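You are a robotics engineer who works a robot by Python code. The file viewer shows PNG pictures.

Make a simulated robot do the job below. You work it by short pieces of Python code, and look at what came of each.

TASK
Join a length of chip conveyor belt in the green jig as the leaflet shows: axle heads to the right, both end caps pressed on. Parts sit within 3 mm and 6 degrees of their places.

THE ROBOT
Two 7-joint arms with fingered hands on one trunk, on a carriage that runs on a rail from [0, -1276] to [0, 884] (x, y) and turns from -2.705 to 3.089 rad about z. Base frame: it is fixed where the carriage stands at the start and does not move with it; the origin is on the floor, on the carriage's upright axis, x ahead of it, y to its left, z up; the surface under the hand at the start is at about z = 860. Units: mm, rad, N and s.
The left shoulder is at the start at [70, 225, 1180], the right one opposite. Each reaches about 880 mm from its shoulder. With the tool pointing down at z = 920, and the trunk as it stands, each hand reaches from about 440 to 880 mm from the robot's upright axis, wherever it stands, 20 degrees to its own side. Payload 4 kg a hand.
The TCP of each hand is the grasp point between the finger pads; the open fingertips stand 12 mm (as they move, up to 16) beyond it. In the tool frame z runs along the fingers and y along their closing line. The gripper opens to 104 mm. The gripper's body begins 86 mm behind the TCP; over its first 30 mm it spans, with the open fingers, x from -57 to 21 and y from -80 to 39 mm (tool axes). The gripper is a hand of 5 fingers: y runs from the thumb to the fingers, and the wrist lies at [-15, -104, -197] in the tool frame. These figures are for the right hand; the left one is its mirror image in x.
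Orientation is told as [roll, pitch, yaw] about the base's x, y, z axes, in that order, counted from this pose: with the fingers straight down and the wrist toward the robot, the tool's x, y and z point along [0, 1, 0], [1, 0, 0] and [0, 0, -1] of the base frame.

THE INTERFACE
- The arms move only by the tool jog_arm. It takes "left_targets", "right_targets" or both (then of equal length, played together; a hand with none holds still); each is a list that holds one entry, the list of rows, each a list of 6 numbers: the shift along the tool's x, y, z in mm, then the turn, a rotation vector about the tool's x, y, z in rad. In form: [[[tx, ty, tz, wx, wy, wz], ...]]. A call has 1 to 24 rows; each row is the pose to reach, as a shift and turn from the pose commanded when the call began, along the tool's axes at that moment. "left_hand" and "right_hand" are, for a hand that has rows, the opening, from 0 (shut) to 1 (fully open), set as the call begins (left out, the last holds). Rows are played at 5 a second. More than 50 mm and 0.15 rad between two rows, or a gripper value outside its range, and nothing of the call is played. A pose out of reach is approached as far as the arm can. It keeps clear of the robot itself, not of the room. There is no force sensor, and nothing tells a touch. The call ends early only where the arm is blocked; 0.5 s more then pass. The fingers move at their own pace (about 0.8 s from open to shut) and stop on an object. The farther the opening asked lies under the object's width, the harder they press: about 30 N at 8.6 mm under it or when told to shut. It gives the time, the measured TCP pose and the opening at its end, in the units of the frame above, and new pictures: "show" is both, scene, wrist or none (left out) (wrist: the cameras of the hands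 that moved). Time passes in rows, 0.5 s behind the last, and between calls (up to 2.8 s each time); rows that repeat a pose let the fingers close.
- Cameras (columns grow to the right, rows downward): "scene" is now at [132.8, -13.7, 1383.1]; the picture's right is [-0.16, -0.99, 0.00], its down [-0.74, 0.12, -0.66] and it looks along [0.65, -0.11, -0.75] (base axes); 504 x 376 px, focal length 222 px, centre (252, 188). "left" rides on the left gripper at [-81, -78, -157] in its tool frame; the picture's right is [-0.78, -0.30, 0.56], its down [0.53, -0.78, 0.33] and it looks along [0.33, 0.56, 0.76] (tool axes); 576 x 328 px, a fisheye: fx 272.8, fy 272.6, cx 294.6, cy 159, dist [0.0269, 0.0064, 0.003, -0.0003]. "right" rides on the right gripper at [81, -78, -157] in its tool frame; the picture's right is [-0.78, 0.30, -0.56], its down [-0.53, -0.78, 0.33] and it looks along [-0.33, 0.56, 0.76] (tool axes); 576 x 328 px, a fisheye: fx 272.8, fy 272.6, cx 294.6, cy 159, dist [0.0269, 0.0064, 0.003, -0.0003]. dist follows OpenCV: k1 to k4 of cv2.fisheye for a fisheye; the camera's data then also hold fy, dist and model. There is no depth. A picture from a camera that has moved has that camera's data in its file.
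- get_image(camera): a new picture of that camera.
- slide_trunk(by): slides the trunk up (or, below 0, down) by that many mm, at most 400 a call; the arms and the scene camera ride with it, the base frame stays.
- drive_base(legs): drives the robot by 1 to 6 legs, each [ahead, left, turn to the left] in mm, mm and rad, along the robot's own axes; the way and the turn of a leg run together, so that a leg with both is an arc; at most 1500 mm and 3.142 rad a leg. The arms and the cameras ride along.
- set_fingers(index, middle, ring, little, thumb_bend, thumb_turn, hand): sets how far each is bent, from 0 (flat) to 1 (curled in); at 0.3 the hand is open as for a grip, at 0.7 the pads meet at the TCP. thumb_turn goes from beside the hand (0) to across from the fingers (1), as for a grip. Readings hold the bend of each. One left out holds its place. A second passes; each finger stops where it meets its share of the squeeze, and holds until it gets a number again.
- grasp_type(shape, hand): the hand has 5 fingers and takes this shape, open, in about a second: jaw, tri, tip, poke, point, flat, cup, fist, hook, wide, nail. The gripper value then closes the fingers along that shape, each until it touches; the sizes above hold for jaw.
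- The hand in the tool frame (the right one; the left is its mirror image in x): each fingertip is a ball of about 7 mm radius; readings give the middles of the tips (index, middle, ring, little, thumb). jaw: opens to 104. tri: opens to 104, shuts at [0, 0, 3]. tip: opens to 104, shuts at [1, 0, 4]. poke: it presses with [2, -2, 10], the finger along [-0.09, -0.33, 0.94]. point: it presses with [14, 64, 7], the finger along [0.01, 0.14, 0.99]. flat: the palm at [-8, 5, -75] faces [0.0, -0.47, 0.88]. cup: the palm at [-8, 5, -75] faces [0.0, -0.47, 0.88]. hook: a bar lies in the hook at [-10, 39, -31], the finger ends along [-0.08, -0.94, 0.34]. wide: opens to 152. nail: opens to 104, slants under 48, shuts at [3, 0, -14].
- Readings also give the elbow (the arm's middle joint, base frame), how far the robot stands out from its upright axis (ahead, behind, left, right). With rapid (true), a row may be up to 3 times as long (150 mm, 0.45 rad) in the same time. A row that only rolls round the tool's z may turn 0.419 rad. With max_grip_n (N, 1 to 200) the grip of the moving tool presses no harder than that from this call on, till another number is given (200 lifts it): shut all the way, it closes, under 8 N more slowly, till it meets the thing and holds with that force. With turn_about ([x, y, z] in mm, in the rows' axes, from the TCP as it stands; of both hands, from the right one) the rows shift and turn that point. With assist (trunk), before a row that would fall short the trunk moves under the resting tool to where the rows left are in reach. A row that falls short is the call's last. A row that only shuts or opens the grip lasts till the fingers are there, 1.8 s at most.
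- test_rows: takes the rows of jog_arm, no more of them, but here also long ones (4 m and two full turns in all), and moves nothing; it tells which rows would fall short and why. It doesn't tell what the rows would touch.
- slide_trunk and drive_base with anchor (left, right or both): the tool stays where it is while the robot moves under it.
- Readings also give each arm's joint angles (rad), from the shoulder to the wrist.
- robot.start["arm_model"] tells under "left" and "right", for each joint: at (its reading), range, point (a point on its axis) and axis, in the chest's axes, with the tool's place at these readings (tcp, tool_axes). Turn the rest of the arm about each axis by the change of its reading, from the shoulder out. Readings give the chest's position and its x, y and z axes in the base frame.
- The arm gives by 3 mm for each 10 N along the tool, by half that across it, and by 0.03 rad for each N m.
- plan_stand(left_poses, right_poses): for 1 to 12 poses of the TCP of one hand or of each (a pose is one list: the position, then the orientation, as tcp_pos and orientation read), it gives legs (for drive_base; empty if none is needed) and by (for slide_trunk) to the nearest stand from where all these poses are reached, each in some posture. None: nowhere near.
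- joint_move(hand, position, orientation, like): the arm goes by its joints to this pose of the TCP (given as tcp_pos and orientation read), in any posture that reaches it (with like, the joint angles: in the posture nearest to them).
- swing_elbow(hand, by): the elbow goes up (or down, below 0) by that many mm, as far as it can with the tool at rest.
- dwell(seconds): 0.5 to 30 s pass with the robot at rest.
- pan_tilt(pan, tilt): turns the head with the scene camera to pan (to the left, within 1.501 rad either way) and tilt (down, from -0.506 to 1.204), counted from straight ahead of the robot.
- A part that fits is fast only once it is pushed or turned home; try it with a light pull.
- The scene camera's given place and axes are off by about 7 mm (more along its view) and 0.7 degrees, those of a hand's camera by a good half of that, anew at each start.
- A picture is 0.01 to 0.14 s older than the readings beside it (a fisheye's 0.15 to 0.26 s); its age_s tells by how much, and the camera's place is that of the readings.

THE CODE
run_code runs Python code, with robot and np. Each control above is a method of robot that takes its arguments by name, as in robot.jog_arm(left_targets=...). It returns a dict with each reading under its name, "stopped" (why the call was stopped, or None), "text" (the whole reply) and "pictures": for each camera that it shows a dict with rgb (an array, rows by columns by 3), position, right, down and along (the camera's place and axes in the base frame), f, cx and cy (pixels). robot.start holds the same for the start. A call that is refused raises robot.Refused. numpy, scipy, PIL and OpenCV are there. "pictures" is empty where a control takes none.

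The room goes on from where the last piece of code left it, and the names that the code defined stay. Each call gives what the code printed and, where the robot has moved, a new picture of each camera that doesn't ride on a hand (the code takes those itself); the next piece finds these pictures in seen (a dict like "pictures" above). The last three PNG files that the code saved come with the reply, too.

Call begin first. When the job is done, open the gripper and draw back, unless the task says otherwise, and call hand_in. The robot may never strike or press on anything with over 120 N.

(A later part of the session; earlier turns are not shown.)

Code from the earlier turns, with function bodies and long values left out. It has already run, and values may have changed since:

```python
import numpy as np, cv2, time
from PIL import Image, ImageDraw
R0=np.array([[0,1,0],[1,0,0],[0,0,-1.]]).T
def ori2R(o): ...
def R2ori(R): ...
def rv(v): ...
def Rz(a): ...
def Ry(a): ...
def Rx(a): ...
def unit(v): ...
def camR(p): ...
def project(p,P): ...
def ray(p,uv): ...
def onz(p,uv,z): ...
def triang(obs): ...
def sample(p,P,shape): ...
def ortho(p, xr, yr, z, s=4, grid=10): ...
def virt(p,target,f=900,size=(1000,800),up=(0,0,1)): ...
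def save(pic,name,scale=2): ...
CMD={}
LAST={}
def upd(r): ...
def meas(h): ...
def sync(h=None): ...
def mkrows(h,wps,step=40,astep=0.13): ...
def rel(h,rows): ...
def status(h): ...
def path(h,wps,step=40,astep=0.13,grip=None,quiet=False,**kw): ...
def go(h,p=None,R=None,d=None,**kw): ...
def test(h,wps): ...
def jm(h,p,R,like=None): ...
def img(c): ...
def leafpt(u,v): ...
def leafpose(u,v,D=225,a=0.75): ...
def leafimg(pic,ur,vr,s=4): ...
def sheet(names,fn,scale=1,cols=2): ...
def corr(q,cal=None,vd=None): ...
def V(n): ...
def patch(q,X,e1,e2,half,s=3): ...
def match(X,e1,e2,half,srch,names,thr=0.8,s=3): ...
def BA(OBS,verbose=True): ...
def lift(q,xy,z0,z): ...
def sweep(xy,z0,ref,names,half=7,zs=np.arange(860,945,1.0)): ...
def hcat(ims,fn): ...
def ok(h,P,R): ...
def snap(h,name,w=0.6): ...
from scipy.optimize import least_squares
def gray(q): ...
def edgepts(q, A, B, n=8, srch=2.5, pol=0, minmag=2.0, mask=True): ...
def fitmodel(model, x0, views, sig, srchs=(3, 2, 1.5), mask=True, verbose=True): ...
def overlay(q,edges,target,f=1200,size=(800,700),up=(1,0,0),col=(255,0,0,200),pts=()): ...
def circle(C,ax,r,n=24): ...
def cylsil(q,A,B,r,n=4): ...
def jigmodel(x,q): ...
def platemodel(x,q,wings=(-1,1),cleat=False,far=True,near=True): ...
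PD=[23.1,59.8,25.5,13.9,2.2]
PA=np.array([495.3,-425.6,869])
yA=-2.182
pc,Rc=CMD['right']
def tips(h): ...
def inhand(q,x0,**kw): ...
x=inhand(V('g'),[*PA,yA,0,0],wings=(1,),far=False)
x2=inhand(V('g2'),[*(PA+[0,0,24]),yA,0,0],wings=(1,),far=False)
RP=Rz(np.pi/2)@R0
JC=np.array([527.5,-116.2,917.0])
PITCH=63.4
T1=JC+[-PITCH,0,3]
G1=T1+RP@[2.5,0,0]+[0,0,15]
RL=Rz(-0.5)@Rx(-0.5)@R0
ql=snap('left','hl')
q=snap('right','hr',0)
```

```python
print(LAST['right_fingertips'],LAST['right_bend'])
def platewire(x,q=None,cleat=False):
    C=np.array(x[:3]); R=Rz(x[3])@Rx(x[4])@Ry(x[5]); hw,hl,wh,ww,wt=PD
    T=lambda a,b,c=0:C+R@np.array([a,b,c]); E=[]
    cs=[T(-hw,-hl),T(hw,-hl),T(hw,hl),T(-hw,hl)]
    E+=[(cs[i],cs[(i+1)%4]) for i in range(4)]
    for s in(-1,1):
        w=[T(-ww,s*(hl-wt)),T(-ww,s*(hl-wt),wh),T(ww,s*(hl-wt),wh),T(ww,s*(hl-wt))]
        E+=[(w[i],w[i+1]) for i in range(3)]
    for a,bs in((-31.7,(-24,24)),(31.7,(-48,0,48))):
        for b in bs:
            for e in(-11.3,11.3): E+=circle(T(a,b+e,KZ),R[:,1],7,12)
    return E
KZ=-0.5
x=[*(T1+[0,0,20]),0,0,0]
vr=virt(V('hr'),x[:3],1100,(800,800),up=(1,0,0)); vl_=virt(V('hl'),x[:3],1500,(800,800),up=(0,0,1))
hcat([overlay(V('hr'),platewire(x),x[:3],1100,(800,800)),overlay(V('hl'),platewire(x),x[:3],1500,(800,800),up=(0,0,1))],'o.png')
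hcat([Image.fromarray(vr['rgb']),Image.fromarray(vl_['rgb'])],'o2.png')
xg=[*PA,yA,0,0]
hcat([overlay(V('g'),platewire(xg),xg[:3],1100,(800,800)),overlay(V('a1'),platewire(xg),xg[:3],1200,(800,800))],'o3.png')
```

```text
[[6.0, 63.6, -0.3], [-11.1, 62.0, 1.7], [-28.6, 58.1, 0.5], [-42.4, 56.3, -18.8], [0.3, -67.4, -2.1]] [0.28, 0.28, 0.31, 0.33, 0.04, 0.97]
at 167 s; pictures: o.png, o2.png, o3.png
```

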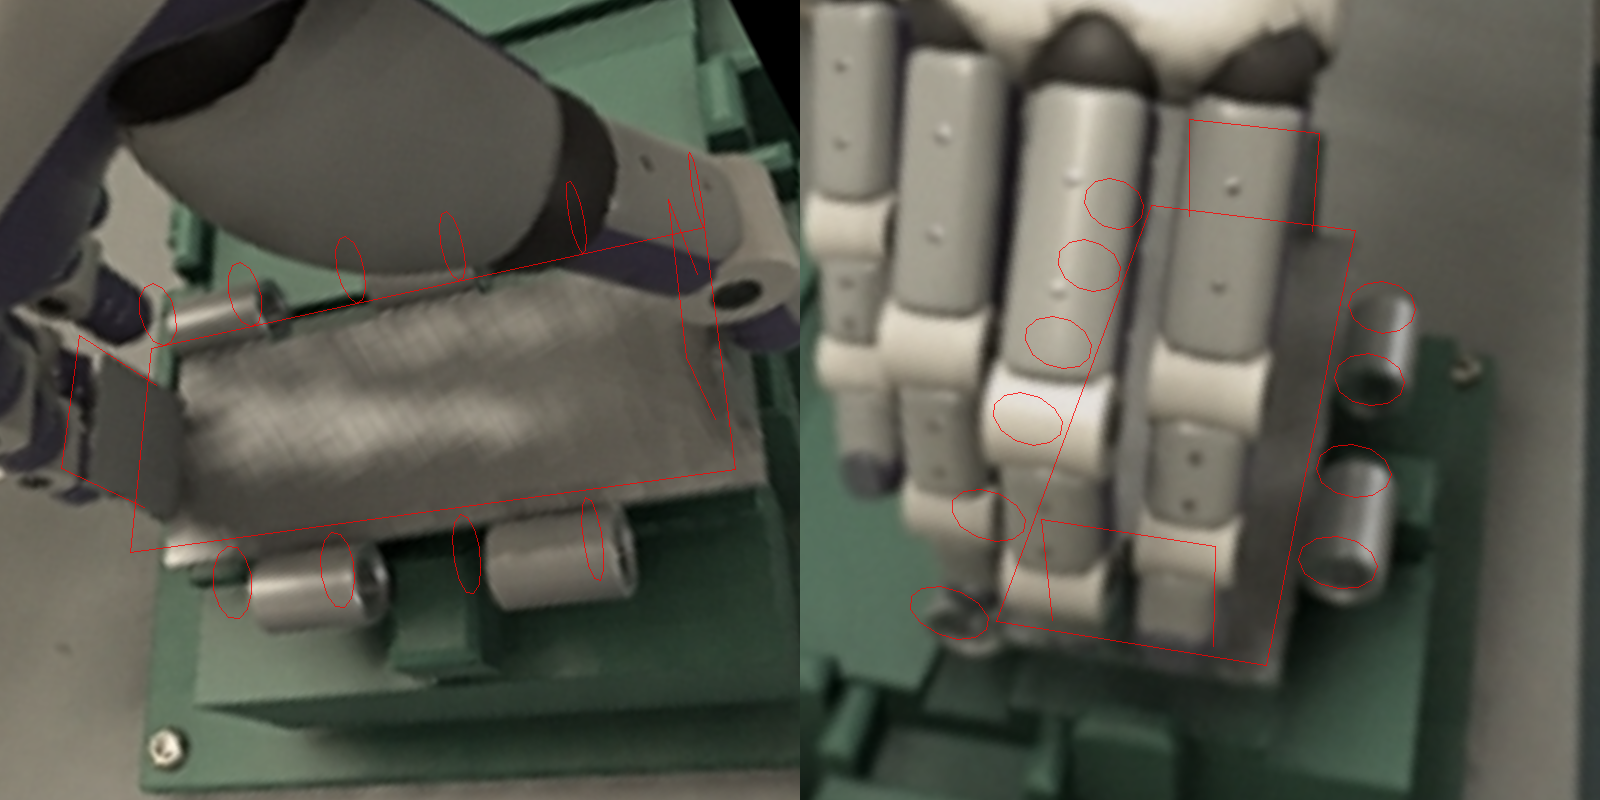

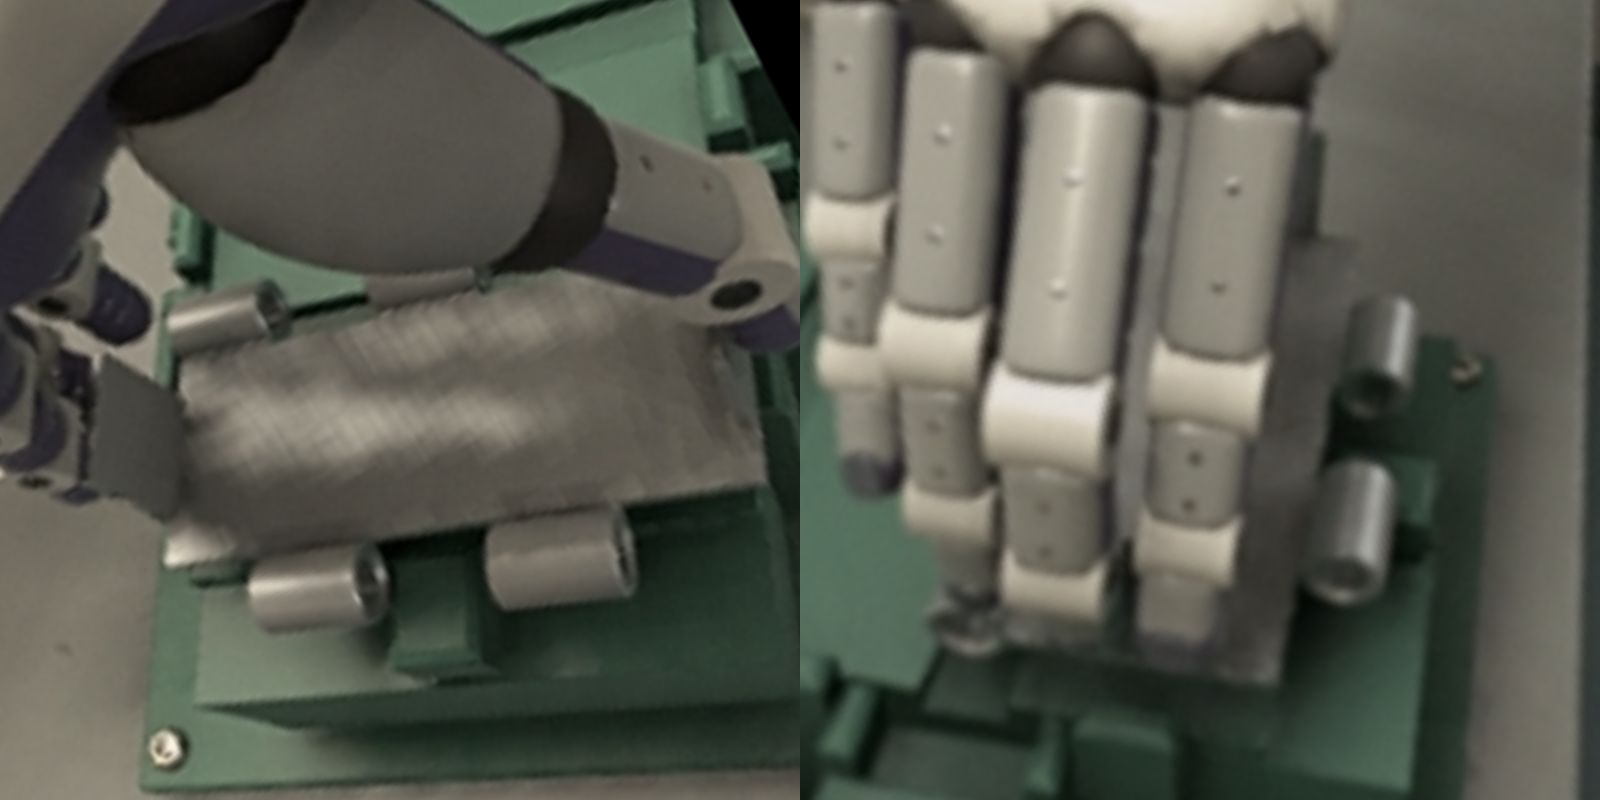

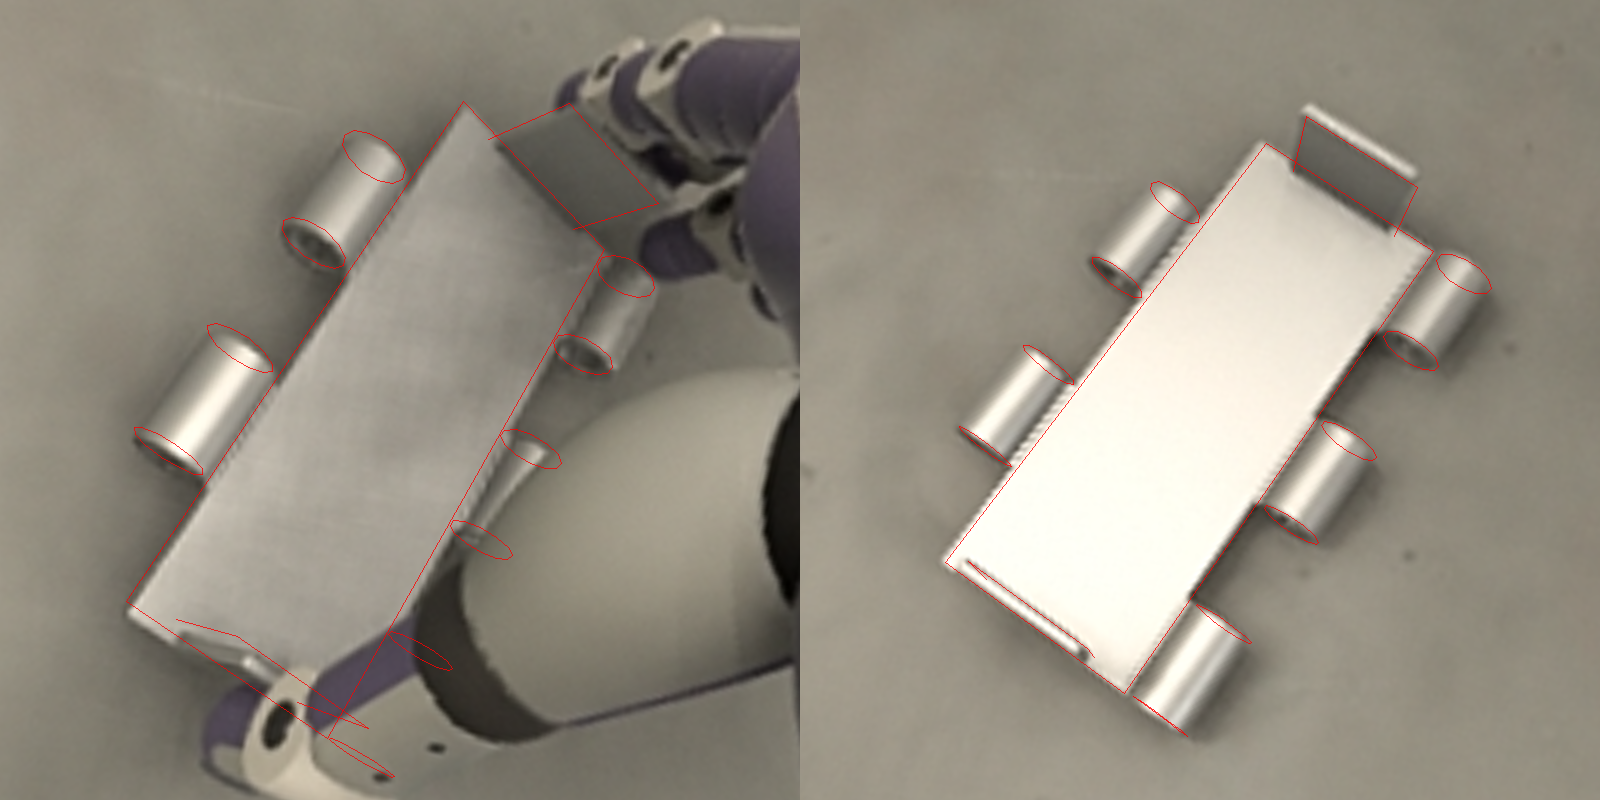

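```python
def pnp(obs,x0,sig=(5,5,5,.2,.2,.2)):
    x0=np.array(x0,float); sig=np.array(sig)
    def f(x):
        R=Rz(x[3])@Rx(x[4])@Ry(x[5]); r=[]
        for v,L,uv in obs:
            X=x[:3]+R@np.array(L,float); r+=list((project(v,X)[0]-uv)*np.linalg.norm(X-v['position'])/v['f']/0.5)
        return np.r_[r,(x-x0)/sig]
    s=least_squares(f,x0,x_scale=sig); print('pose',s.x[:3],np.degrees(s.x[3:]),'res mm',s.fun[:-6]*0.5); return s.x
hw,hl,wh,ww,wt=PD
obs=[(vr,(-hw,hl,0),(165,565)),(vr,(-hw,-hl,0),(768,484)),(vr,(ww,hl-wt,wh),(101,355)),(vr,(-ww,hl-wt,0),(170,520)),(vr,(-31.7,12.7,KZ),(370,579)),(vr,(-31.7,-35.3,KZ),(622,552)),(vr,(31.7,36.7,KZ),(272,307)),
(vl_,(-31.7,35.3,KZ),(546,576)),(vl_,(-31.7,-12.7,KZ),(568,395)),(vl_,(31.7,59.3,KZ),(165,629)),(vl_,(-hw,hl,0),(481,680)),(vl_,(-hw,-hl,0),(557,240))]
x=pnp(obs,x)
hcat([overlay(V('hr'),platewire(x),T1+[0,0,20],1100,(800,800)),overlay(V('hl'),platewire(x),T1+[0,0,20],1500,(800,800),up=(0,0,1))],'o.png')
def jigwire():
    E=[]
    for i in(-1,0,1):
        cs=[JC+[i*PITCH+a,b,0] for a,b in[(-23,-60),(23,-60),(23,60),(-23,60)]]
        E+=[(cs[k],cs[(k+1)%4]) for k in range(4)]
    return E
SCR=[np.array(a) for a in [(638.2,-18.9,872),(639.3,-206.8,871.5),(415.9,-203.8,871.5),(414.8,-18,872)]]
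hcat([overlay(V('hr'),jigwire(),T1,800,(800,800),pts=SCR),overlay(V('hl'),jigwire(),JC,900,(800,800),up=(0,0,1),pts=SCR)],'o2.png')
print(tips('right'))
```

```text
pose [ 463.15 -119.03  934.23] [ 0.55 -0.59 -1.39] res mm [-0.44  0.3  -1.35 -0.73  1.41  0.09  0.96  0.44 -0.18  0.52 -0.26 -0.42 -0.86  0.33 -0.3  -0.05  0.95 -0.35  0.14 -0.98 -0.72 -0.47  0.02  0.62]
[[ 456.78  -52.28  955.13]
 [ 473.87  -53.93  953.11]
 [ 491.36  -57.88  954.29]
 [ 505.18  -59.76  973.57]
 [ 462.11 -183.3   956.67]]
at 167 s; pictures: o.png, o2.png
```

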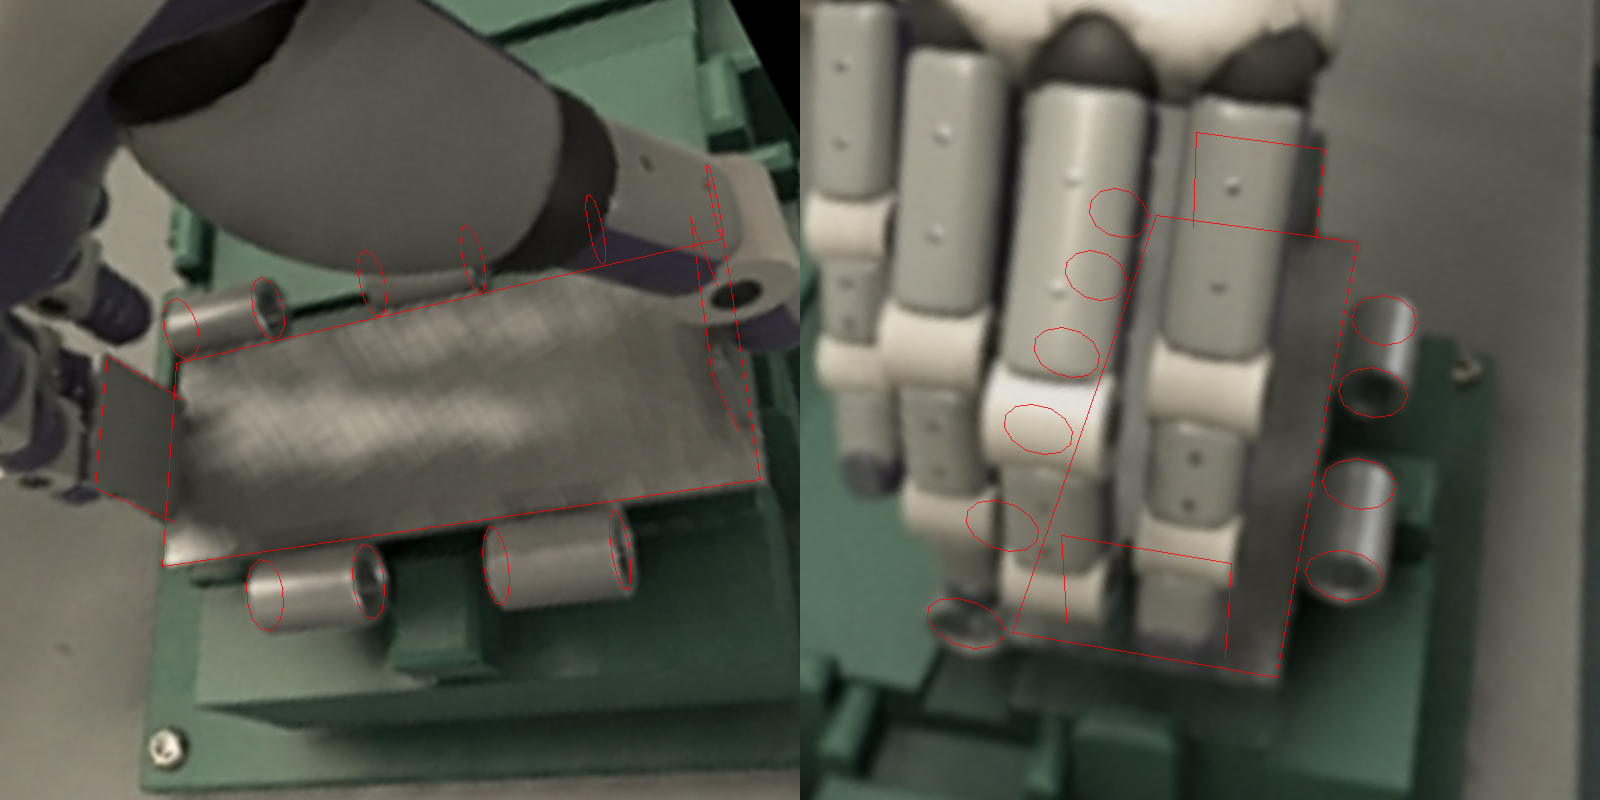

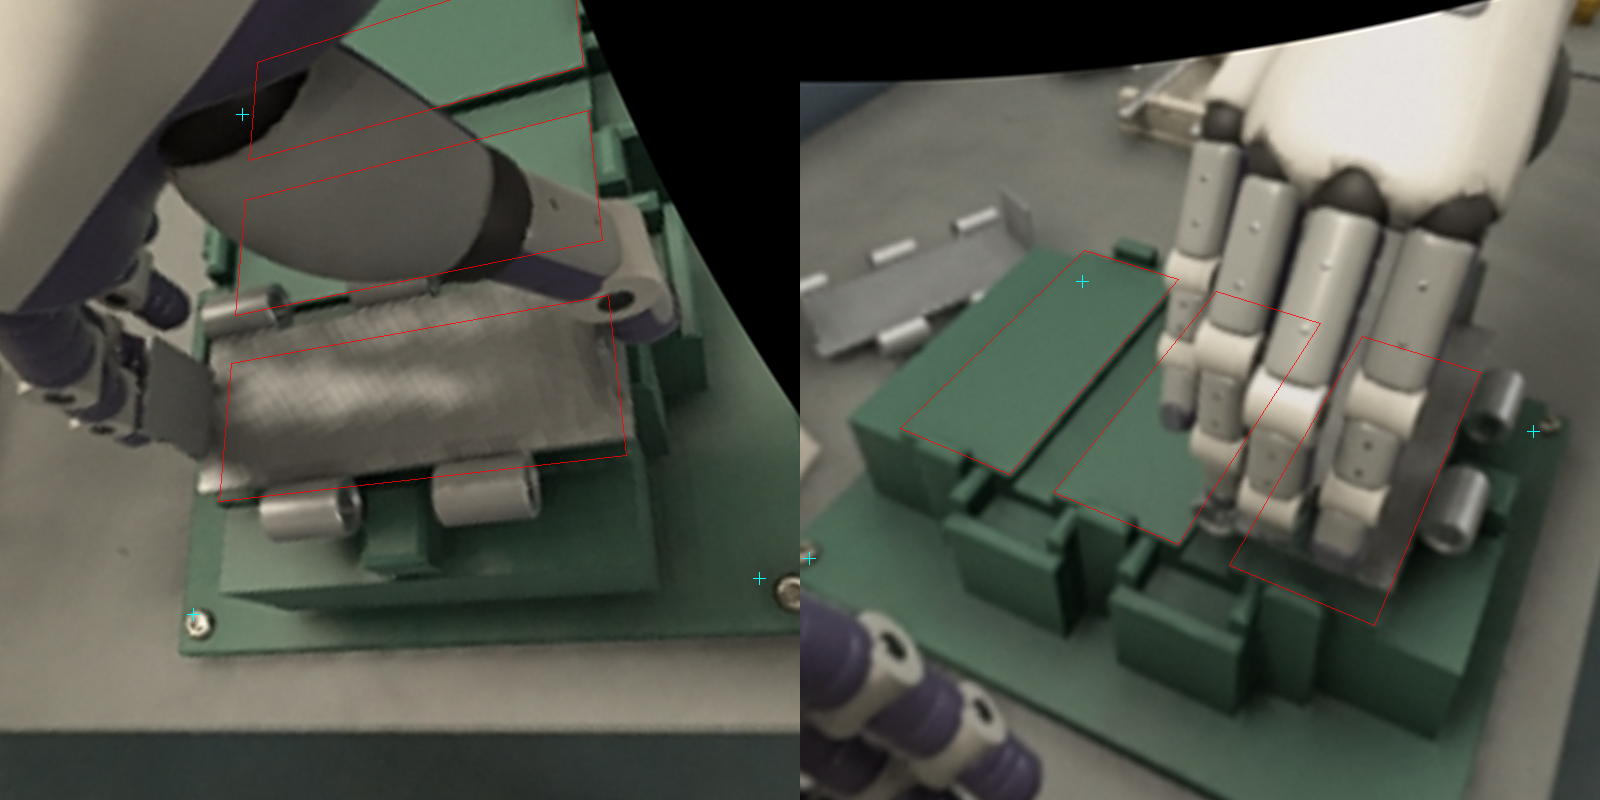

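```python
pc,Rc=CMD['right']
go('right',pc+[0.9,2.8,-7],Rz(-0.007)@Rc,step=5)
ql=snap('left','hl'); q=snap('right','hr',0)
x1=x.copy(); x1[:3]+=[0.9,2.8,-7]; x1[3]-=0.007
c=T1+[0,0,5]
hcat([overlay(V('hr'),platewire(x1),c,1100,(800,800)),overlay(V('hl'),platewire(x1),c,1500,(800,800),up=(0,0,1))],'o.png')
print(tips('right'))
```

```text
right t=167.5 tcp [ 463.9 -113.4  948.6] err [1.4 0.  0.6] rerr [0.0, 0.001, 0.004] gap 115.1 stop None
[[ 457.78  -49.78  949.23]
 [ 474.87  -51.43  947.21]
 [ 492.36  -55.38  948.39]
 [ 506.18  -57.26  967.67]
 [ 463.11 -180.8   950.77]]
at 168 s; pictures: scene, o.png
```

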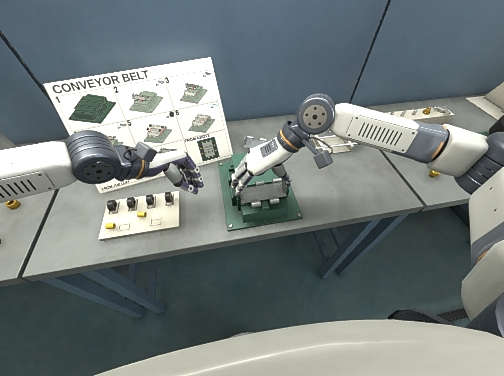

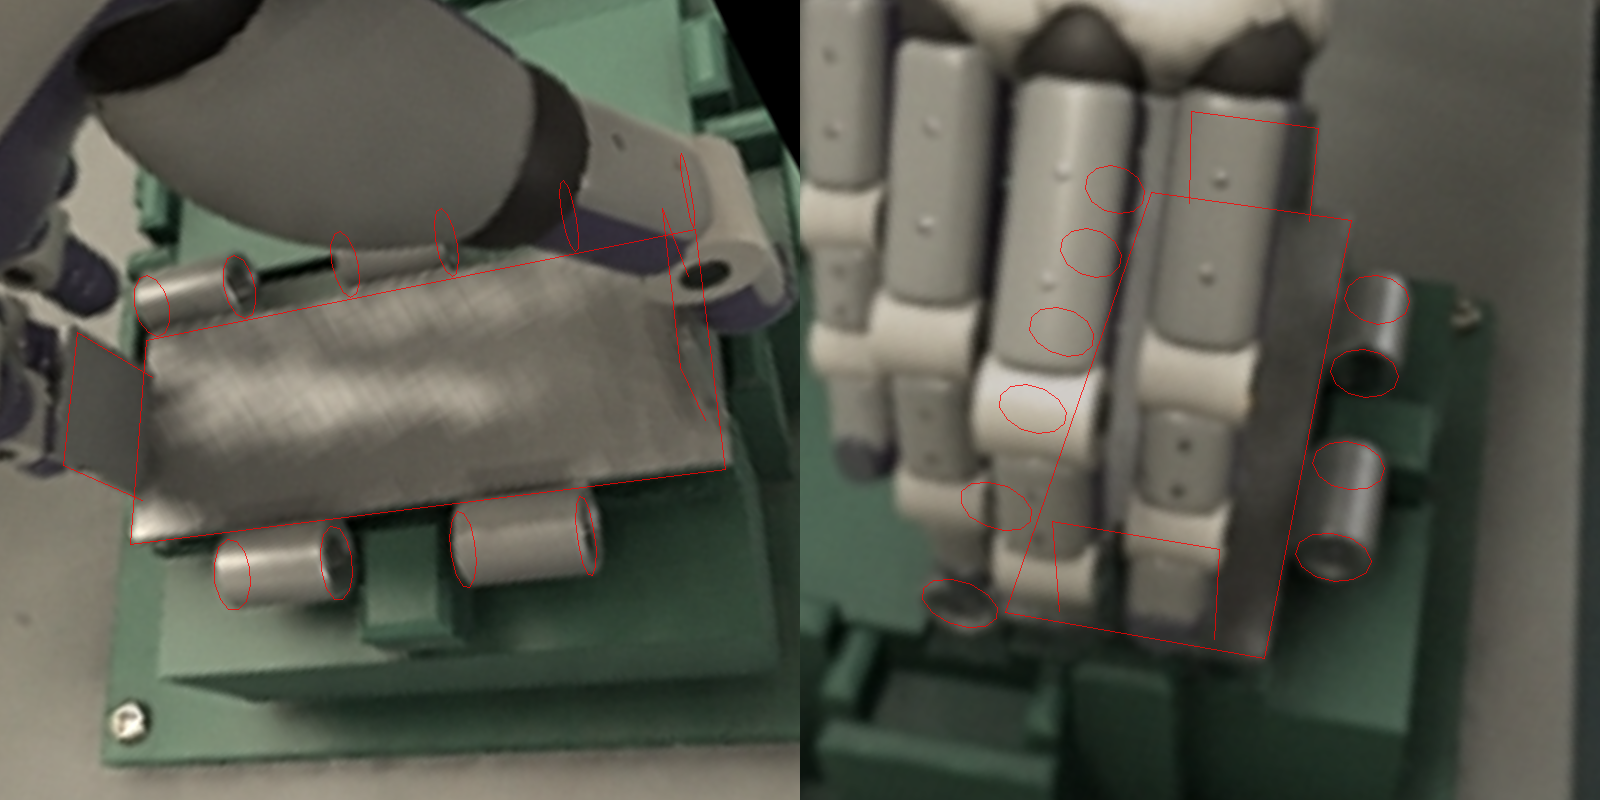

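```python
go('right',d=[0,0,-8.5],step=2.2)
ql=snap('left','hl'); q=snap('right','hr',0); status('right')
xs=[*(T1+[0,0,-0.5]),0,0,0]
hcat([overlay(V('hr'),platewire(xs),c,1100,(800,800)),overlay(V('hl'),platewire(xs),c,1500,(800,800),up=(0,0,1))],'o.png')
print(tips('right'))
```

```text
right t=169.3 tcp [ 461.7 -113.8  941.8] err [-0.8 -0.4  2.3] rerr [0.008, 0.002, -0.003] gap 115.3 stop None
right t=169.9 tcp [ 461.7 -113.9  941.7] err [-0.8 -0.5  2.2] rerr [0.009, 0.002, -0.002] gap 115.3 stop None
[[ 456.26  -50.26  942.58]
 [ 473.34  -51.99  940.54]
 [ 490.81  -56.05  941.67]
 [ 504.63  -58.15  960.92]
 [ 460.81 -181.31  943.19]]
at 170 s; pictures: scene, o.png
```

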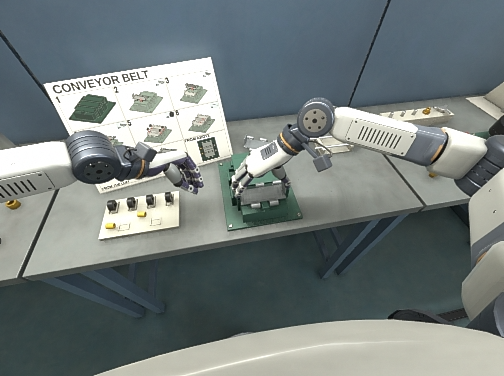

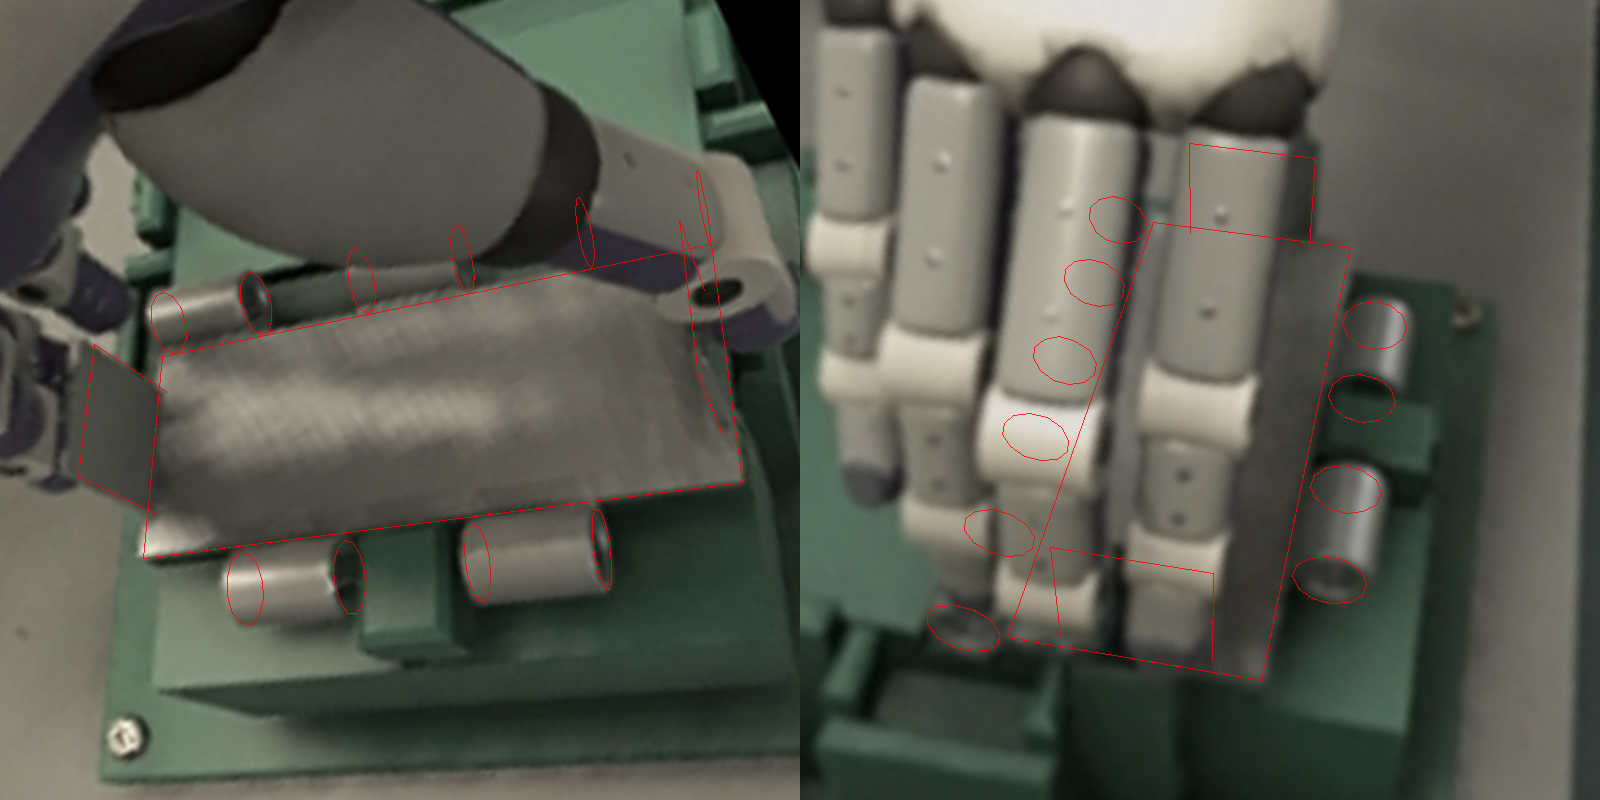

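```python
go('right',d=[0,0,1],quiet=True)
pc,Rc=CMD['right']; path('right',[(pc,Rc)]*3,grip=0.92,quiet=True)
go('right',d=[0,0,50],step=15,quiet=True)
go('right',[540,-170,1000],quiet=True)
ql=snap('left','hl'); q=snap('right','hr',0)
xp1=fitmodel(platemodel,xs,[V('hr'),V('hl')],[3,3,3,.05,.05,.05],srchs=(2,1.5,1.2))
hcat([overlay(V('hr'),platewire(xs),c,1300,(800,800)),overlay(V('hl'),platewire(xs),c,1500,(800,800),up=(0,0,1))],'o.png')
hcat([overlay(V('hr'),[],c,1300,(800,800)),overlay(V('hl'),[],c,1500,(800,800),up=(0,0,1))],'o2.png')
```

```text
fit [464.44, -116.086, 921.526, -0.003, -0.006, -0.016] 
 sd [0.078, 0.127, 0.177, 0.002, 0.003, 0.011] n 67 med px 0.21
at 175 s; pictures: scene, o.png, o2.png
```

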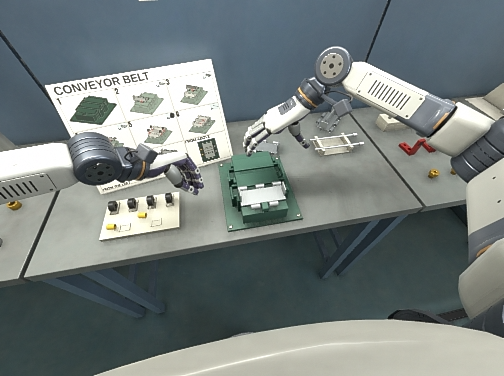

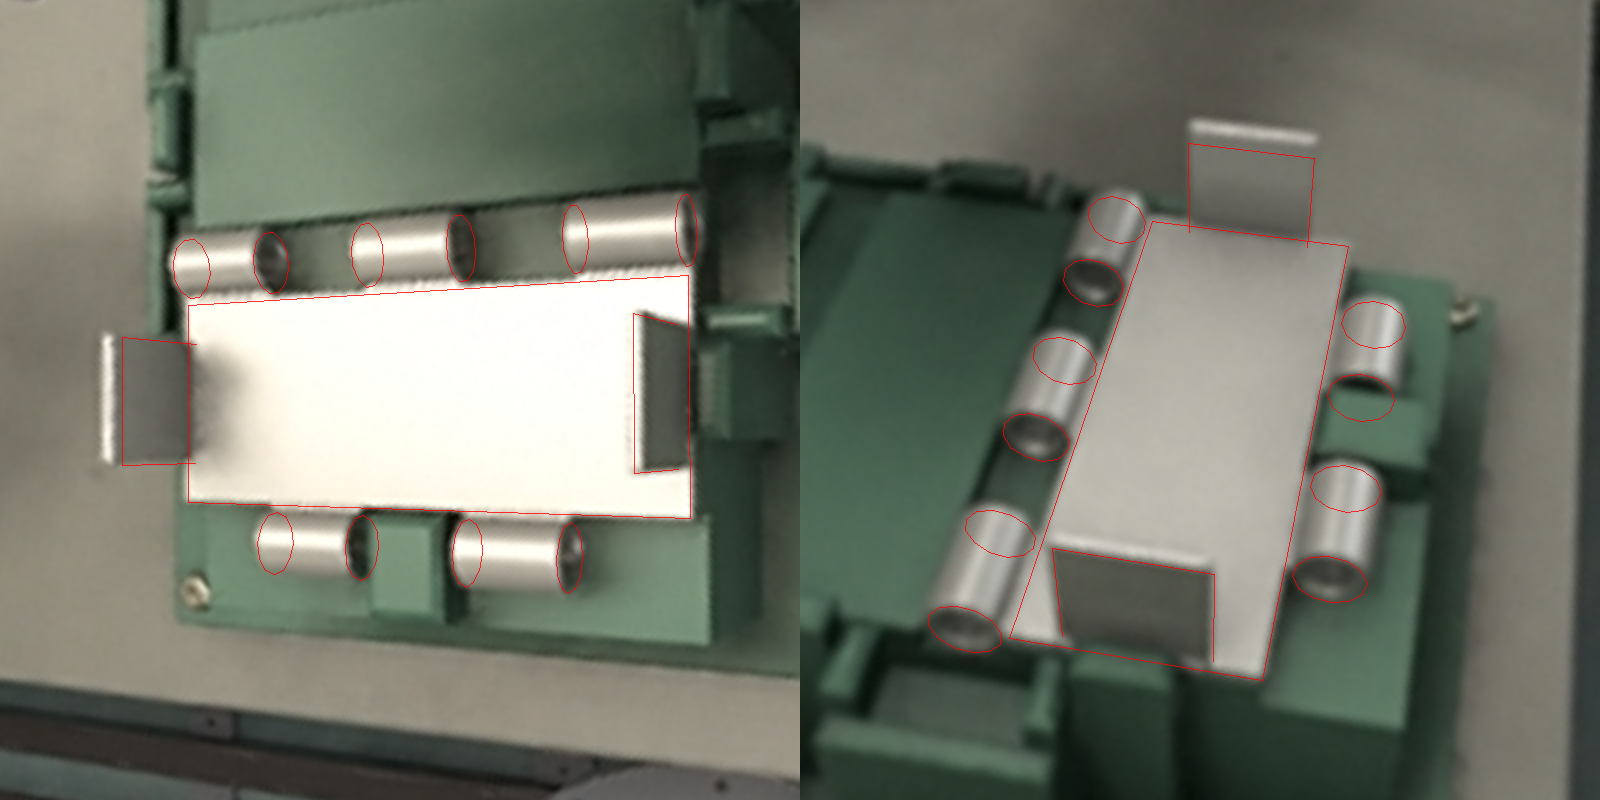

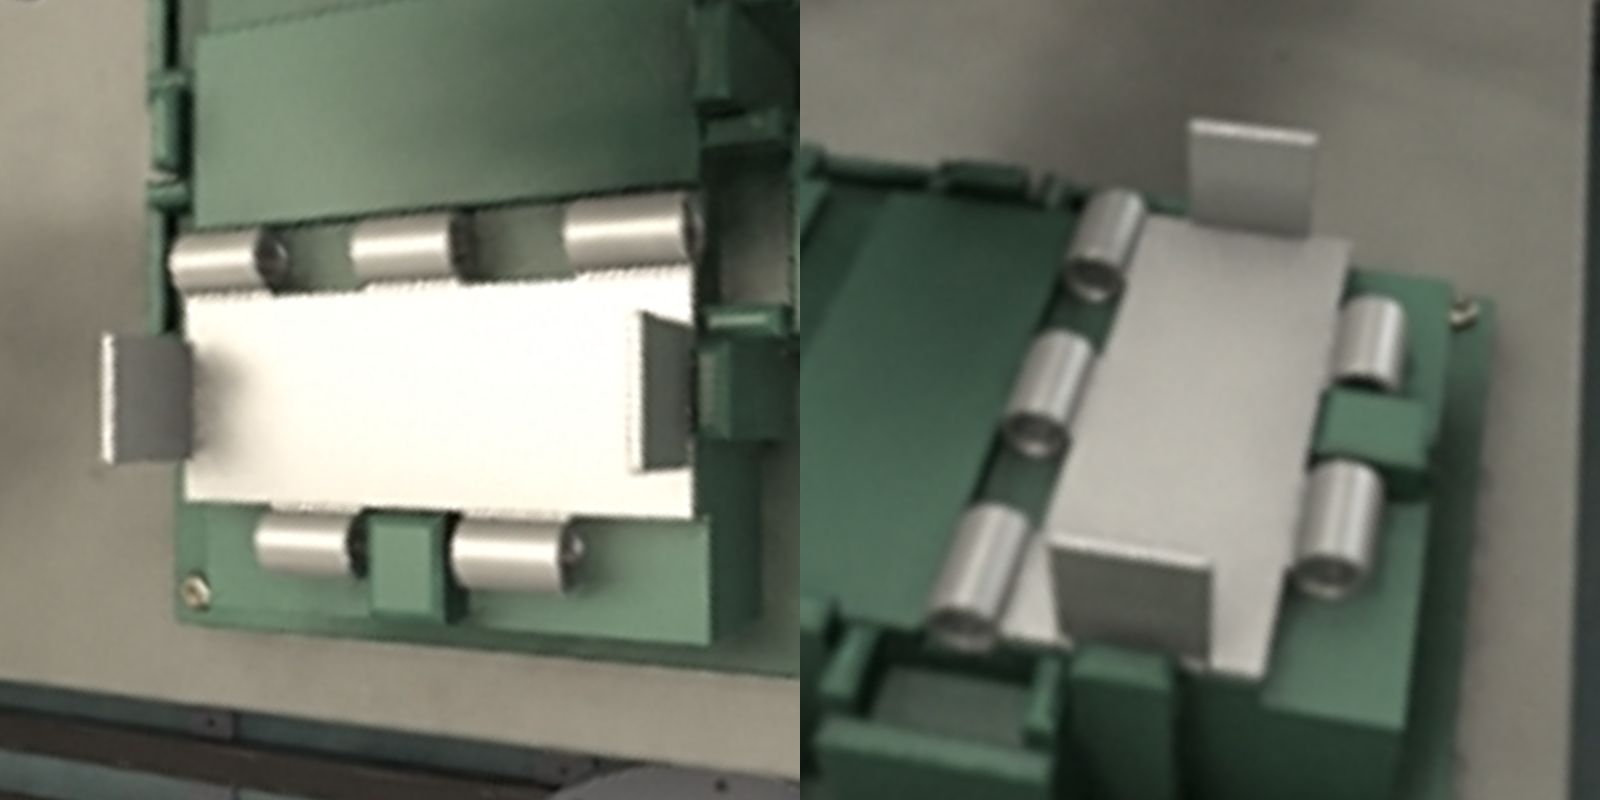

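```python
xx=fitmodel(platemodel,[464.4,-116.1,921,0,0,0]+PD,[V('hr'),V('hl')],[3,3,3,.05,.005,.005,1,1,2,.1,.5],srchs=(2,1.5,1.2))
go('left',[480,120,1040],RL,quiet=True); go('left',[470,300,1090],R0,quiet=True)
upd(robot.grasp_type(shape='jaw',hand='right'))
go('right',[600,-330,1020],Rz(0.6)@R0,grip=0.3,quiet=True)
def pose6(P,R): return [float(a) for a in np.r_[P,R2ori(R)]]
for ps in ([pose6([815,-475,890],Rz(0.8)@R0),pose6([527,-116,940],Rz(np.pi)@R0)],[pose6([815,-475,890],Rz(0.8)@R0)],[pose6([815,-475,890],Rz(-0.77)@R0),pose6([527,-116,940],Rz(np.pi/2)@R0)]):
    r=robot.plan_stand(right_poses=ps); print(r['text'])
print(LAST['text'])
for nm,P,R in [('C1',[730,-500,975],R0),('C2',[740,-400,975],Rz(-0.9)@R0)]:
    if ok('right',P,R): go('right',P,R,quiet=True); snap('right',nm); status('right')
hcat([ortho(V(n),(730,920),(-550,-390),869,4.5,10) for n in ['C1','C2']],'o.png')
```

```text
fit [464.561, -116.454, 920.659, -0.003, -0.002, -0.001, 23.288, 60.187, 28.441, 13.9, 3.17] 
 sd [0.075, 0.084, 0.192, 0.002, 0.002, 0.004, 0.075, 0.082, 0.226, 0.1, 0.178] n 91 med px 0.13
legs: [[0.0, -374.9, 0.0], [0.0, 0.0, 1.047]]
by: -100.0
legs: [[0.1, -449.9, 0.0], [0.0, 0.0, 1.047]]
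by: -100.0
legs: [[0.0, -224.9, 0.0], [0.0, 0.0, 1.047]]
by: 0.0
clock: 180.7
left_tcp_pos: [469.6, 300.2, 1091.3]
left_orientation: [0.0, 0.001, 0.004]
left_finger_gap: 3.0
left_shape: jaw
left_bend: [0.67, 0.68, 0.68, 0.68, 0.68, 1.0]
left_fingertips: [[-5.6, 10.6, 4.8], [11.1, 9.5, 3.9], [28.7, 9.6, -0.4], [42.8, 12.5, -11.9], [-0.5, -10.2, 2.0]]
left_joint angles: [2.025, 1.347, -1.73, 2.248, 1.316, -1.333, 0.937]
left_elbow: [158.7, 551.4, 1233.6]
right_tcp_pos: [600.5, -329.6, 1019.1]
right_orientation: [0.003, 0.0, 0.598]
right_finger_gap: 31.2
right_shape: jaw
right_bend: [0.58, 0.58, 0.58, 0.57, 0.58, 1.0]
right_fingertips: [[6.0, 23.6, 3.4], [-10.0, 22.6, 4.2], [-27.4, 22.7, -0.3], [-41.7, 26.4, -11.7], [0.7, -22.8, 3.0]]
right_joint angles: [1.417, 1.134, -1.299, 1.609, 1.606, -1.066, -0.155]
right_elbow: [228.4, -523.1, 1174.8]
right joints allow a turn about the tool's z of: [3.491, -2.443]
trunk travel left (down, up): [-691.0, 249.0]
robot x, y, heading: [-1.4, 0.1, -0.002]
stands out: [668.0, 228.0, 1104.0, 1496.0]
chest position: [-1.0, 0.9, 1196.2]
chest axes: [[1.0, 0.0, 0.0], [0.0, 1.0, 0.0], [0.0, 0.0, 1.0]]
head pan, tilt: [-0.202, 0.901]
right t=183.0 tcp [ 728.5 -500.3  974.2] err [-1.5 -0.3 -0.8] rerr [-0.002, -0.002, -0.002] gap 31.2 stop None
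right t=185.4 tcp [ 741.  -400.6  974.1] err [ 1.  -0.6 -0.9] rerr [0.003, -0.005, 0.003] gap 31.2 stop None
at 185 s; pictures: scene, o.png
```

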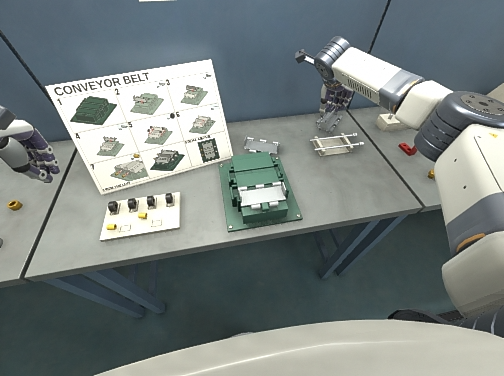

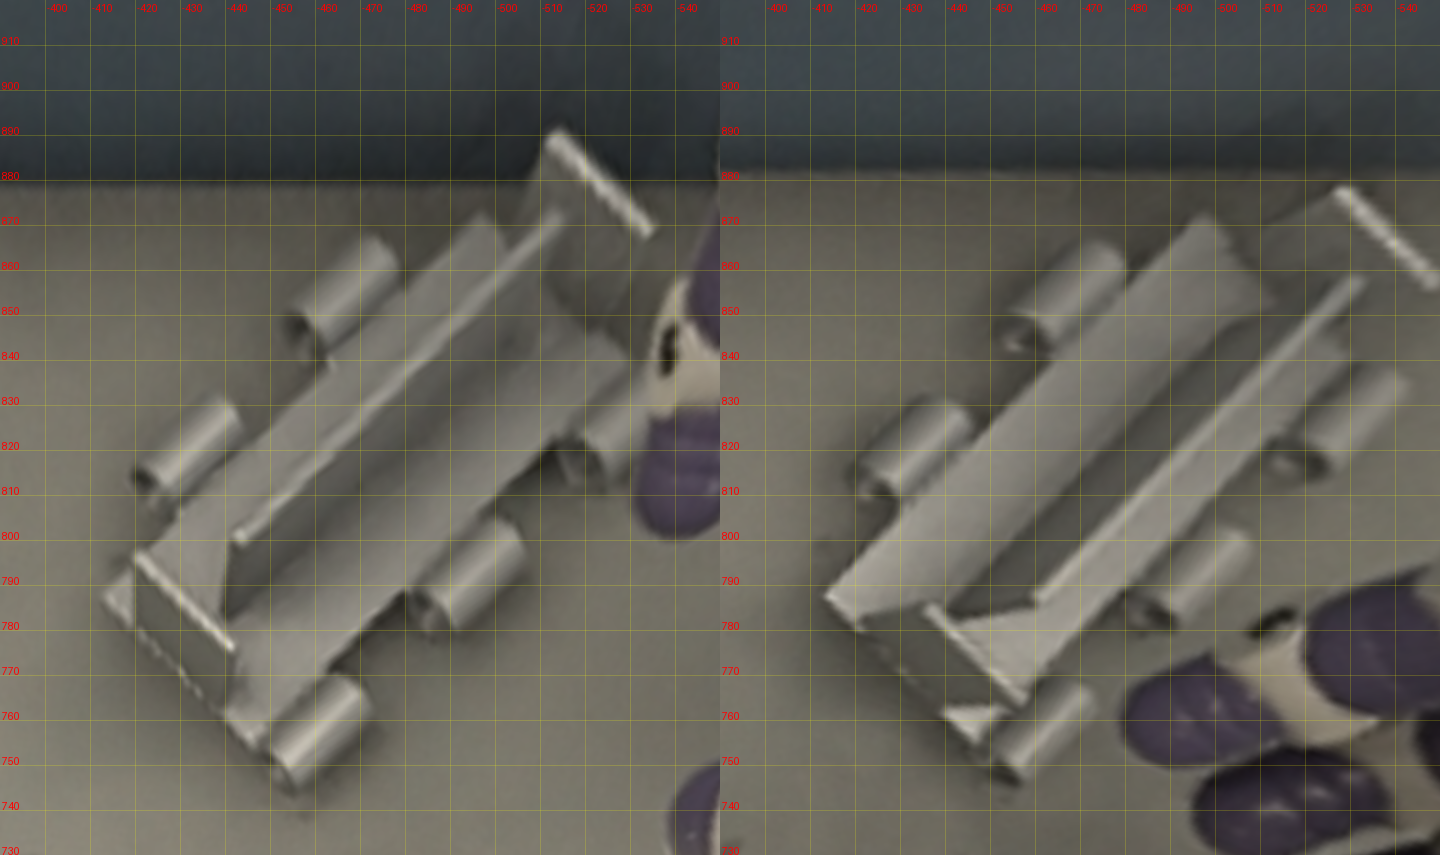

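```python
PD=[23.2,60,28,13.9,3]; KZ=-1.7
go('right',[620,-400,1040],R0,quiet=True)
go('right',[500,-400,1100],R0,quiet=True)
r=upd(robot.drive_base(legs=[[0,-375,0],[0,0,0.9]])); sync(); print(r['text'])
```

```text
clock: 193.4
left_tcp_pos: [57.4, 178.5, 1092.1]
left_orientation: [0.001, 0.002, 0.899]
left_finger_gap: 3.0
left_shape: jaw
left_bend: [0.67, 0.68, 0.68, 0.68, 0.68, 1.0]
left_fingertips: [[-5.6, 10.6, 4.8], [11.1, 9.5, 3.9], [28.7, 9.6, -0.4], [42.8, 12.5, -11.9], [-0.5, -10.2, 2.0]]
left_joint angles: [2.016, 1.353, -1.737, 2.253, 1.302, -1.323, 0.941]
left_elbow: [-336.0, 94.0, 1238.9]
right_tcp_pos: [624.3, -233.9, 1099.1]
right_orientation: [0.004, 0.001, 0.897]
right_finger_gap: 31.2
right_shape: jaw
right_bend: [0.58, 0.58, 0.58, 0.57, 0.58, 1.0]
right_fingertips: [[6.0, 23.6, 3.4], [-10.0, 22.6, 4.2], [-27.4, 22.7, -0.3], [-41.7, 26.4, -11.7], [0.7, -22.8, 3.0]]
right_joint angles: [1.546, 1.466, -1.239, 2.007, 1.367, -1.299, 0.559]
right_elbow: [519.6, -627.1, 1204.9]
trunk travel left (down, up): [-696.0, 244.0]
robot x, y, heading: [-2.0, -373.0, 0.897]
stands out: [1234.0, 955.0, 1022.0, 799.0]
chest position: [-0.7, -374.5, 1200.0]
chest axes: [[0.6243, 0.7812, 0.0], [-0.7812, 0.6243, 0.0002], [0.0002, -0.0001, 1.0]]
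head pan, tilt: [-0.202, 0.901]
at 193 s; pictures: scene
```

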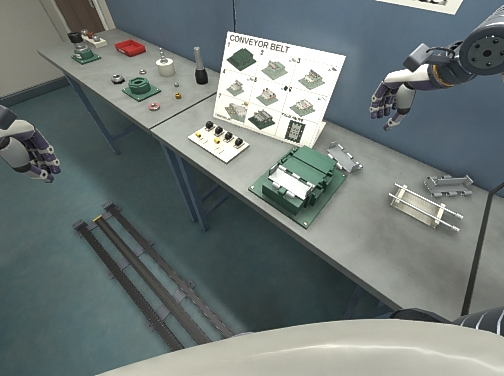

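```python
PC=np.array([813.3,-471.7,869]); yC=np.radians(-134.7); RC=Rz(yC+np.pi)@R0
test('right',[(PC+[0,0,120],RC),(PC+[0,0,20],RC),(PC+[0,0,140],RC),([650,-250,1020],Rz(2.0)@R0),([527,-116,1000],Rz(np.pi)@R0),([527,-116,935],Rz(np.pi)@R0)])
go('right',[760,-480,1020],RC,quiet=True)
go('right',[800,-520,960],Rz(0.3)@R0,quiet=True); snap('right','C3'); status('right')
go('right',PC+RC@[10,0,0]+[0,0,90],RC,quiet=True); snap('right','C4'); status('right'); print(LAST['right_joint angles'],LAST['right_elbow'])
def cleatwire(x,ch=30,cl=45,ct=2):
    C=np.array(x[:3]); R=Rz(x[3])@Rx(x[4])@Ry(x[5]); T=lambda a,b,c=0:C+R@np.array([a,b,c])
    cs=[T(-ct,-cl,ch),T(ct,-cl,ch),T(ct,cl,ch),T(-ct,cl,ch)]
    return [(cs[i],cs[(i+1)%4]) for i in range(4)]
xc=[*PC,yC,0,0]
hcat([overlay(V(n),platewire(xc)+cleatwire(xc),PC,1200,(750,800)) for n in ['C3','C4']],'o.png')
hcat([overlay(V(n),platewire(xc)+cleatwire(xc),PC,1500,(750,800)) for n in ['C1','C2']],'o2.png')
```

```text
every row is in reach
right fingertips at the last pose, as now bent (base frame): [[504.0, -122.0, 931.0], [504.0, -105.0, 931.0], [504.0, -88.0, 935.0], [501.0, -74.0, 947.0], [550.0, -116.0, 932.0]]
right t=197.5 tcp [ 799.7 -518.5  961.6] err [-0.3  1.5  1.6] rerr [-0.002, -0.003, -0.0] gap 31.2 stop None
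right t=199.4 tcp [ 806.4 -464.   959.8] err [0.21 0.67 0.8 ] rerr [-0.002, -0.004, -0.004] gap 31.2 stop None
[1.325, 1.733, -1.497, 1.393, 1.833, -0.789, -0.326] [467.8, -697.3, 1207.7]
at 199 s; pictures: scene, o.png, o2.png
```

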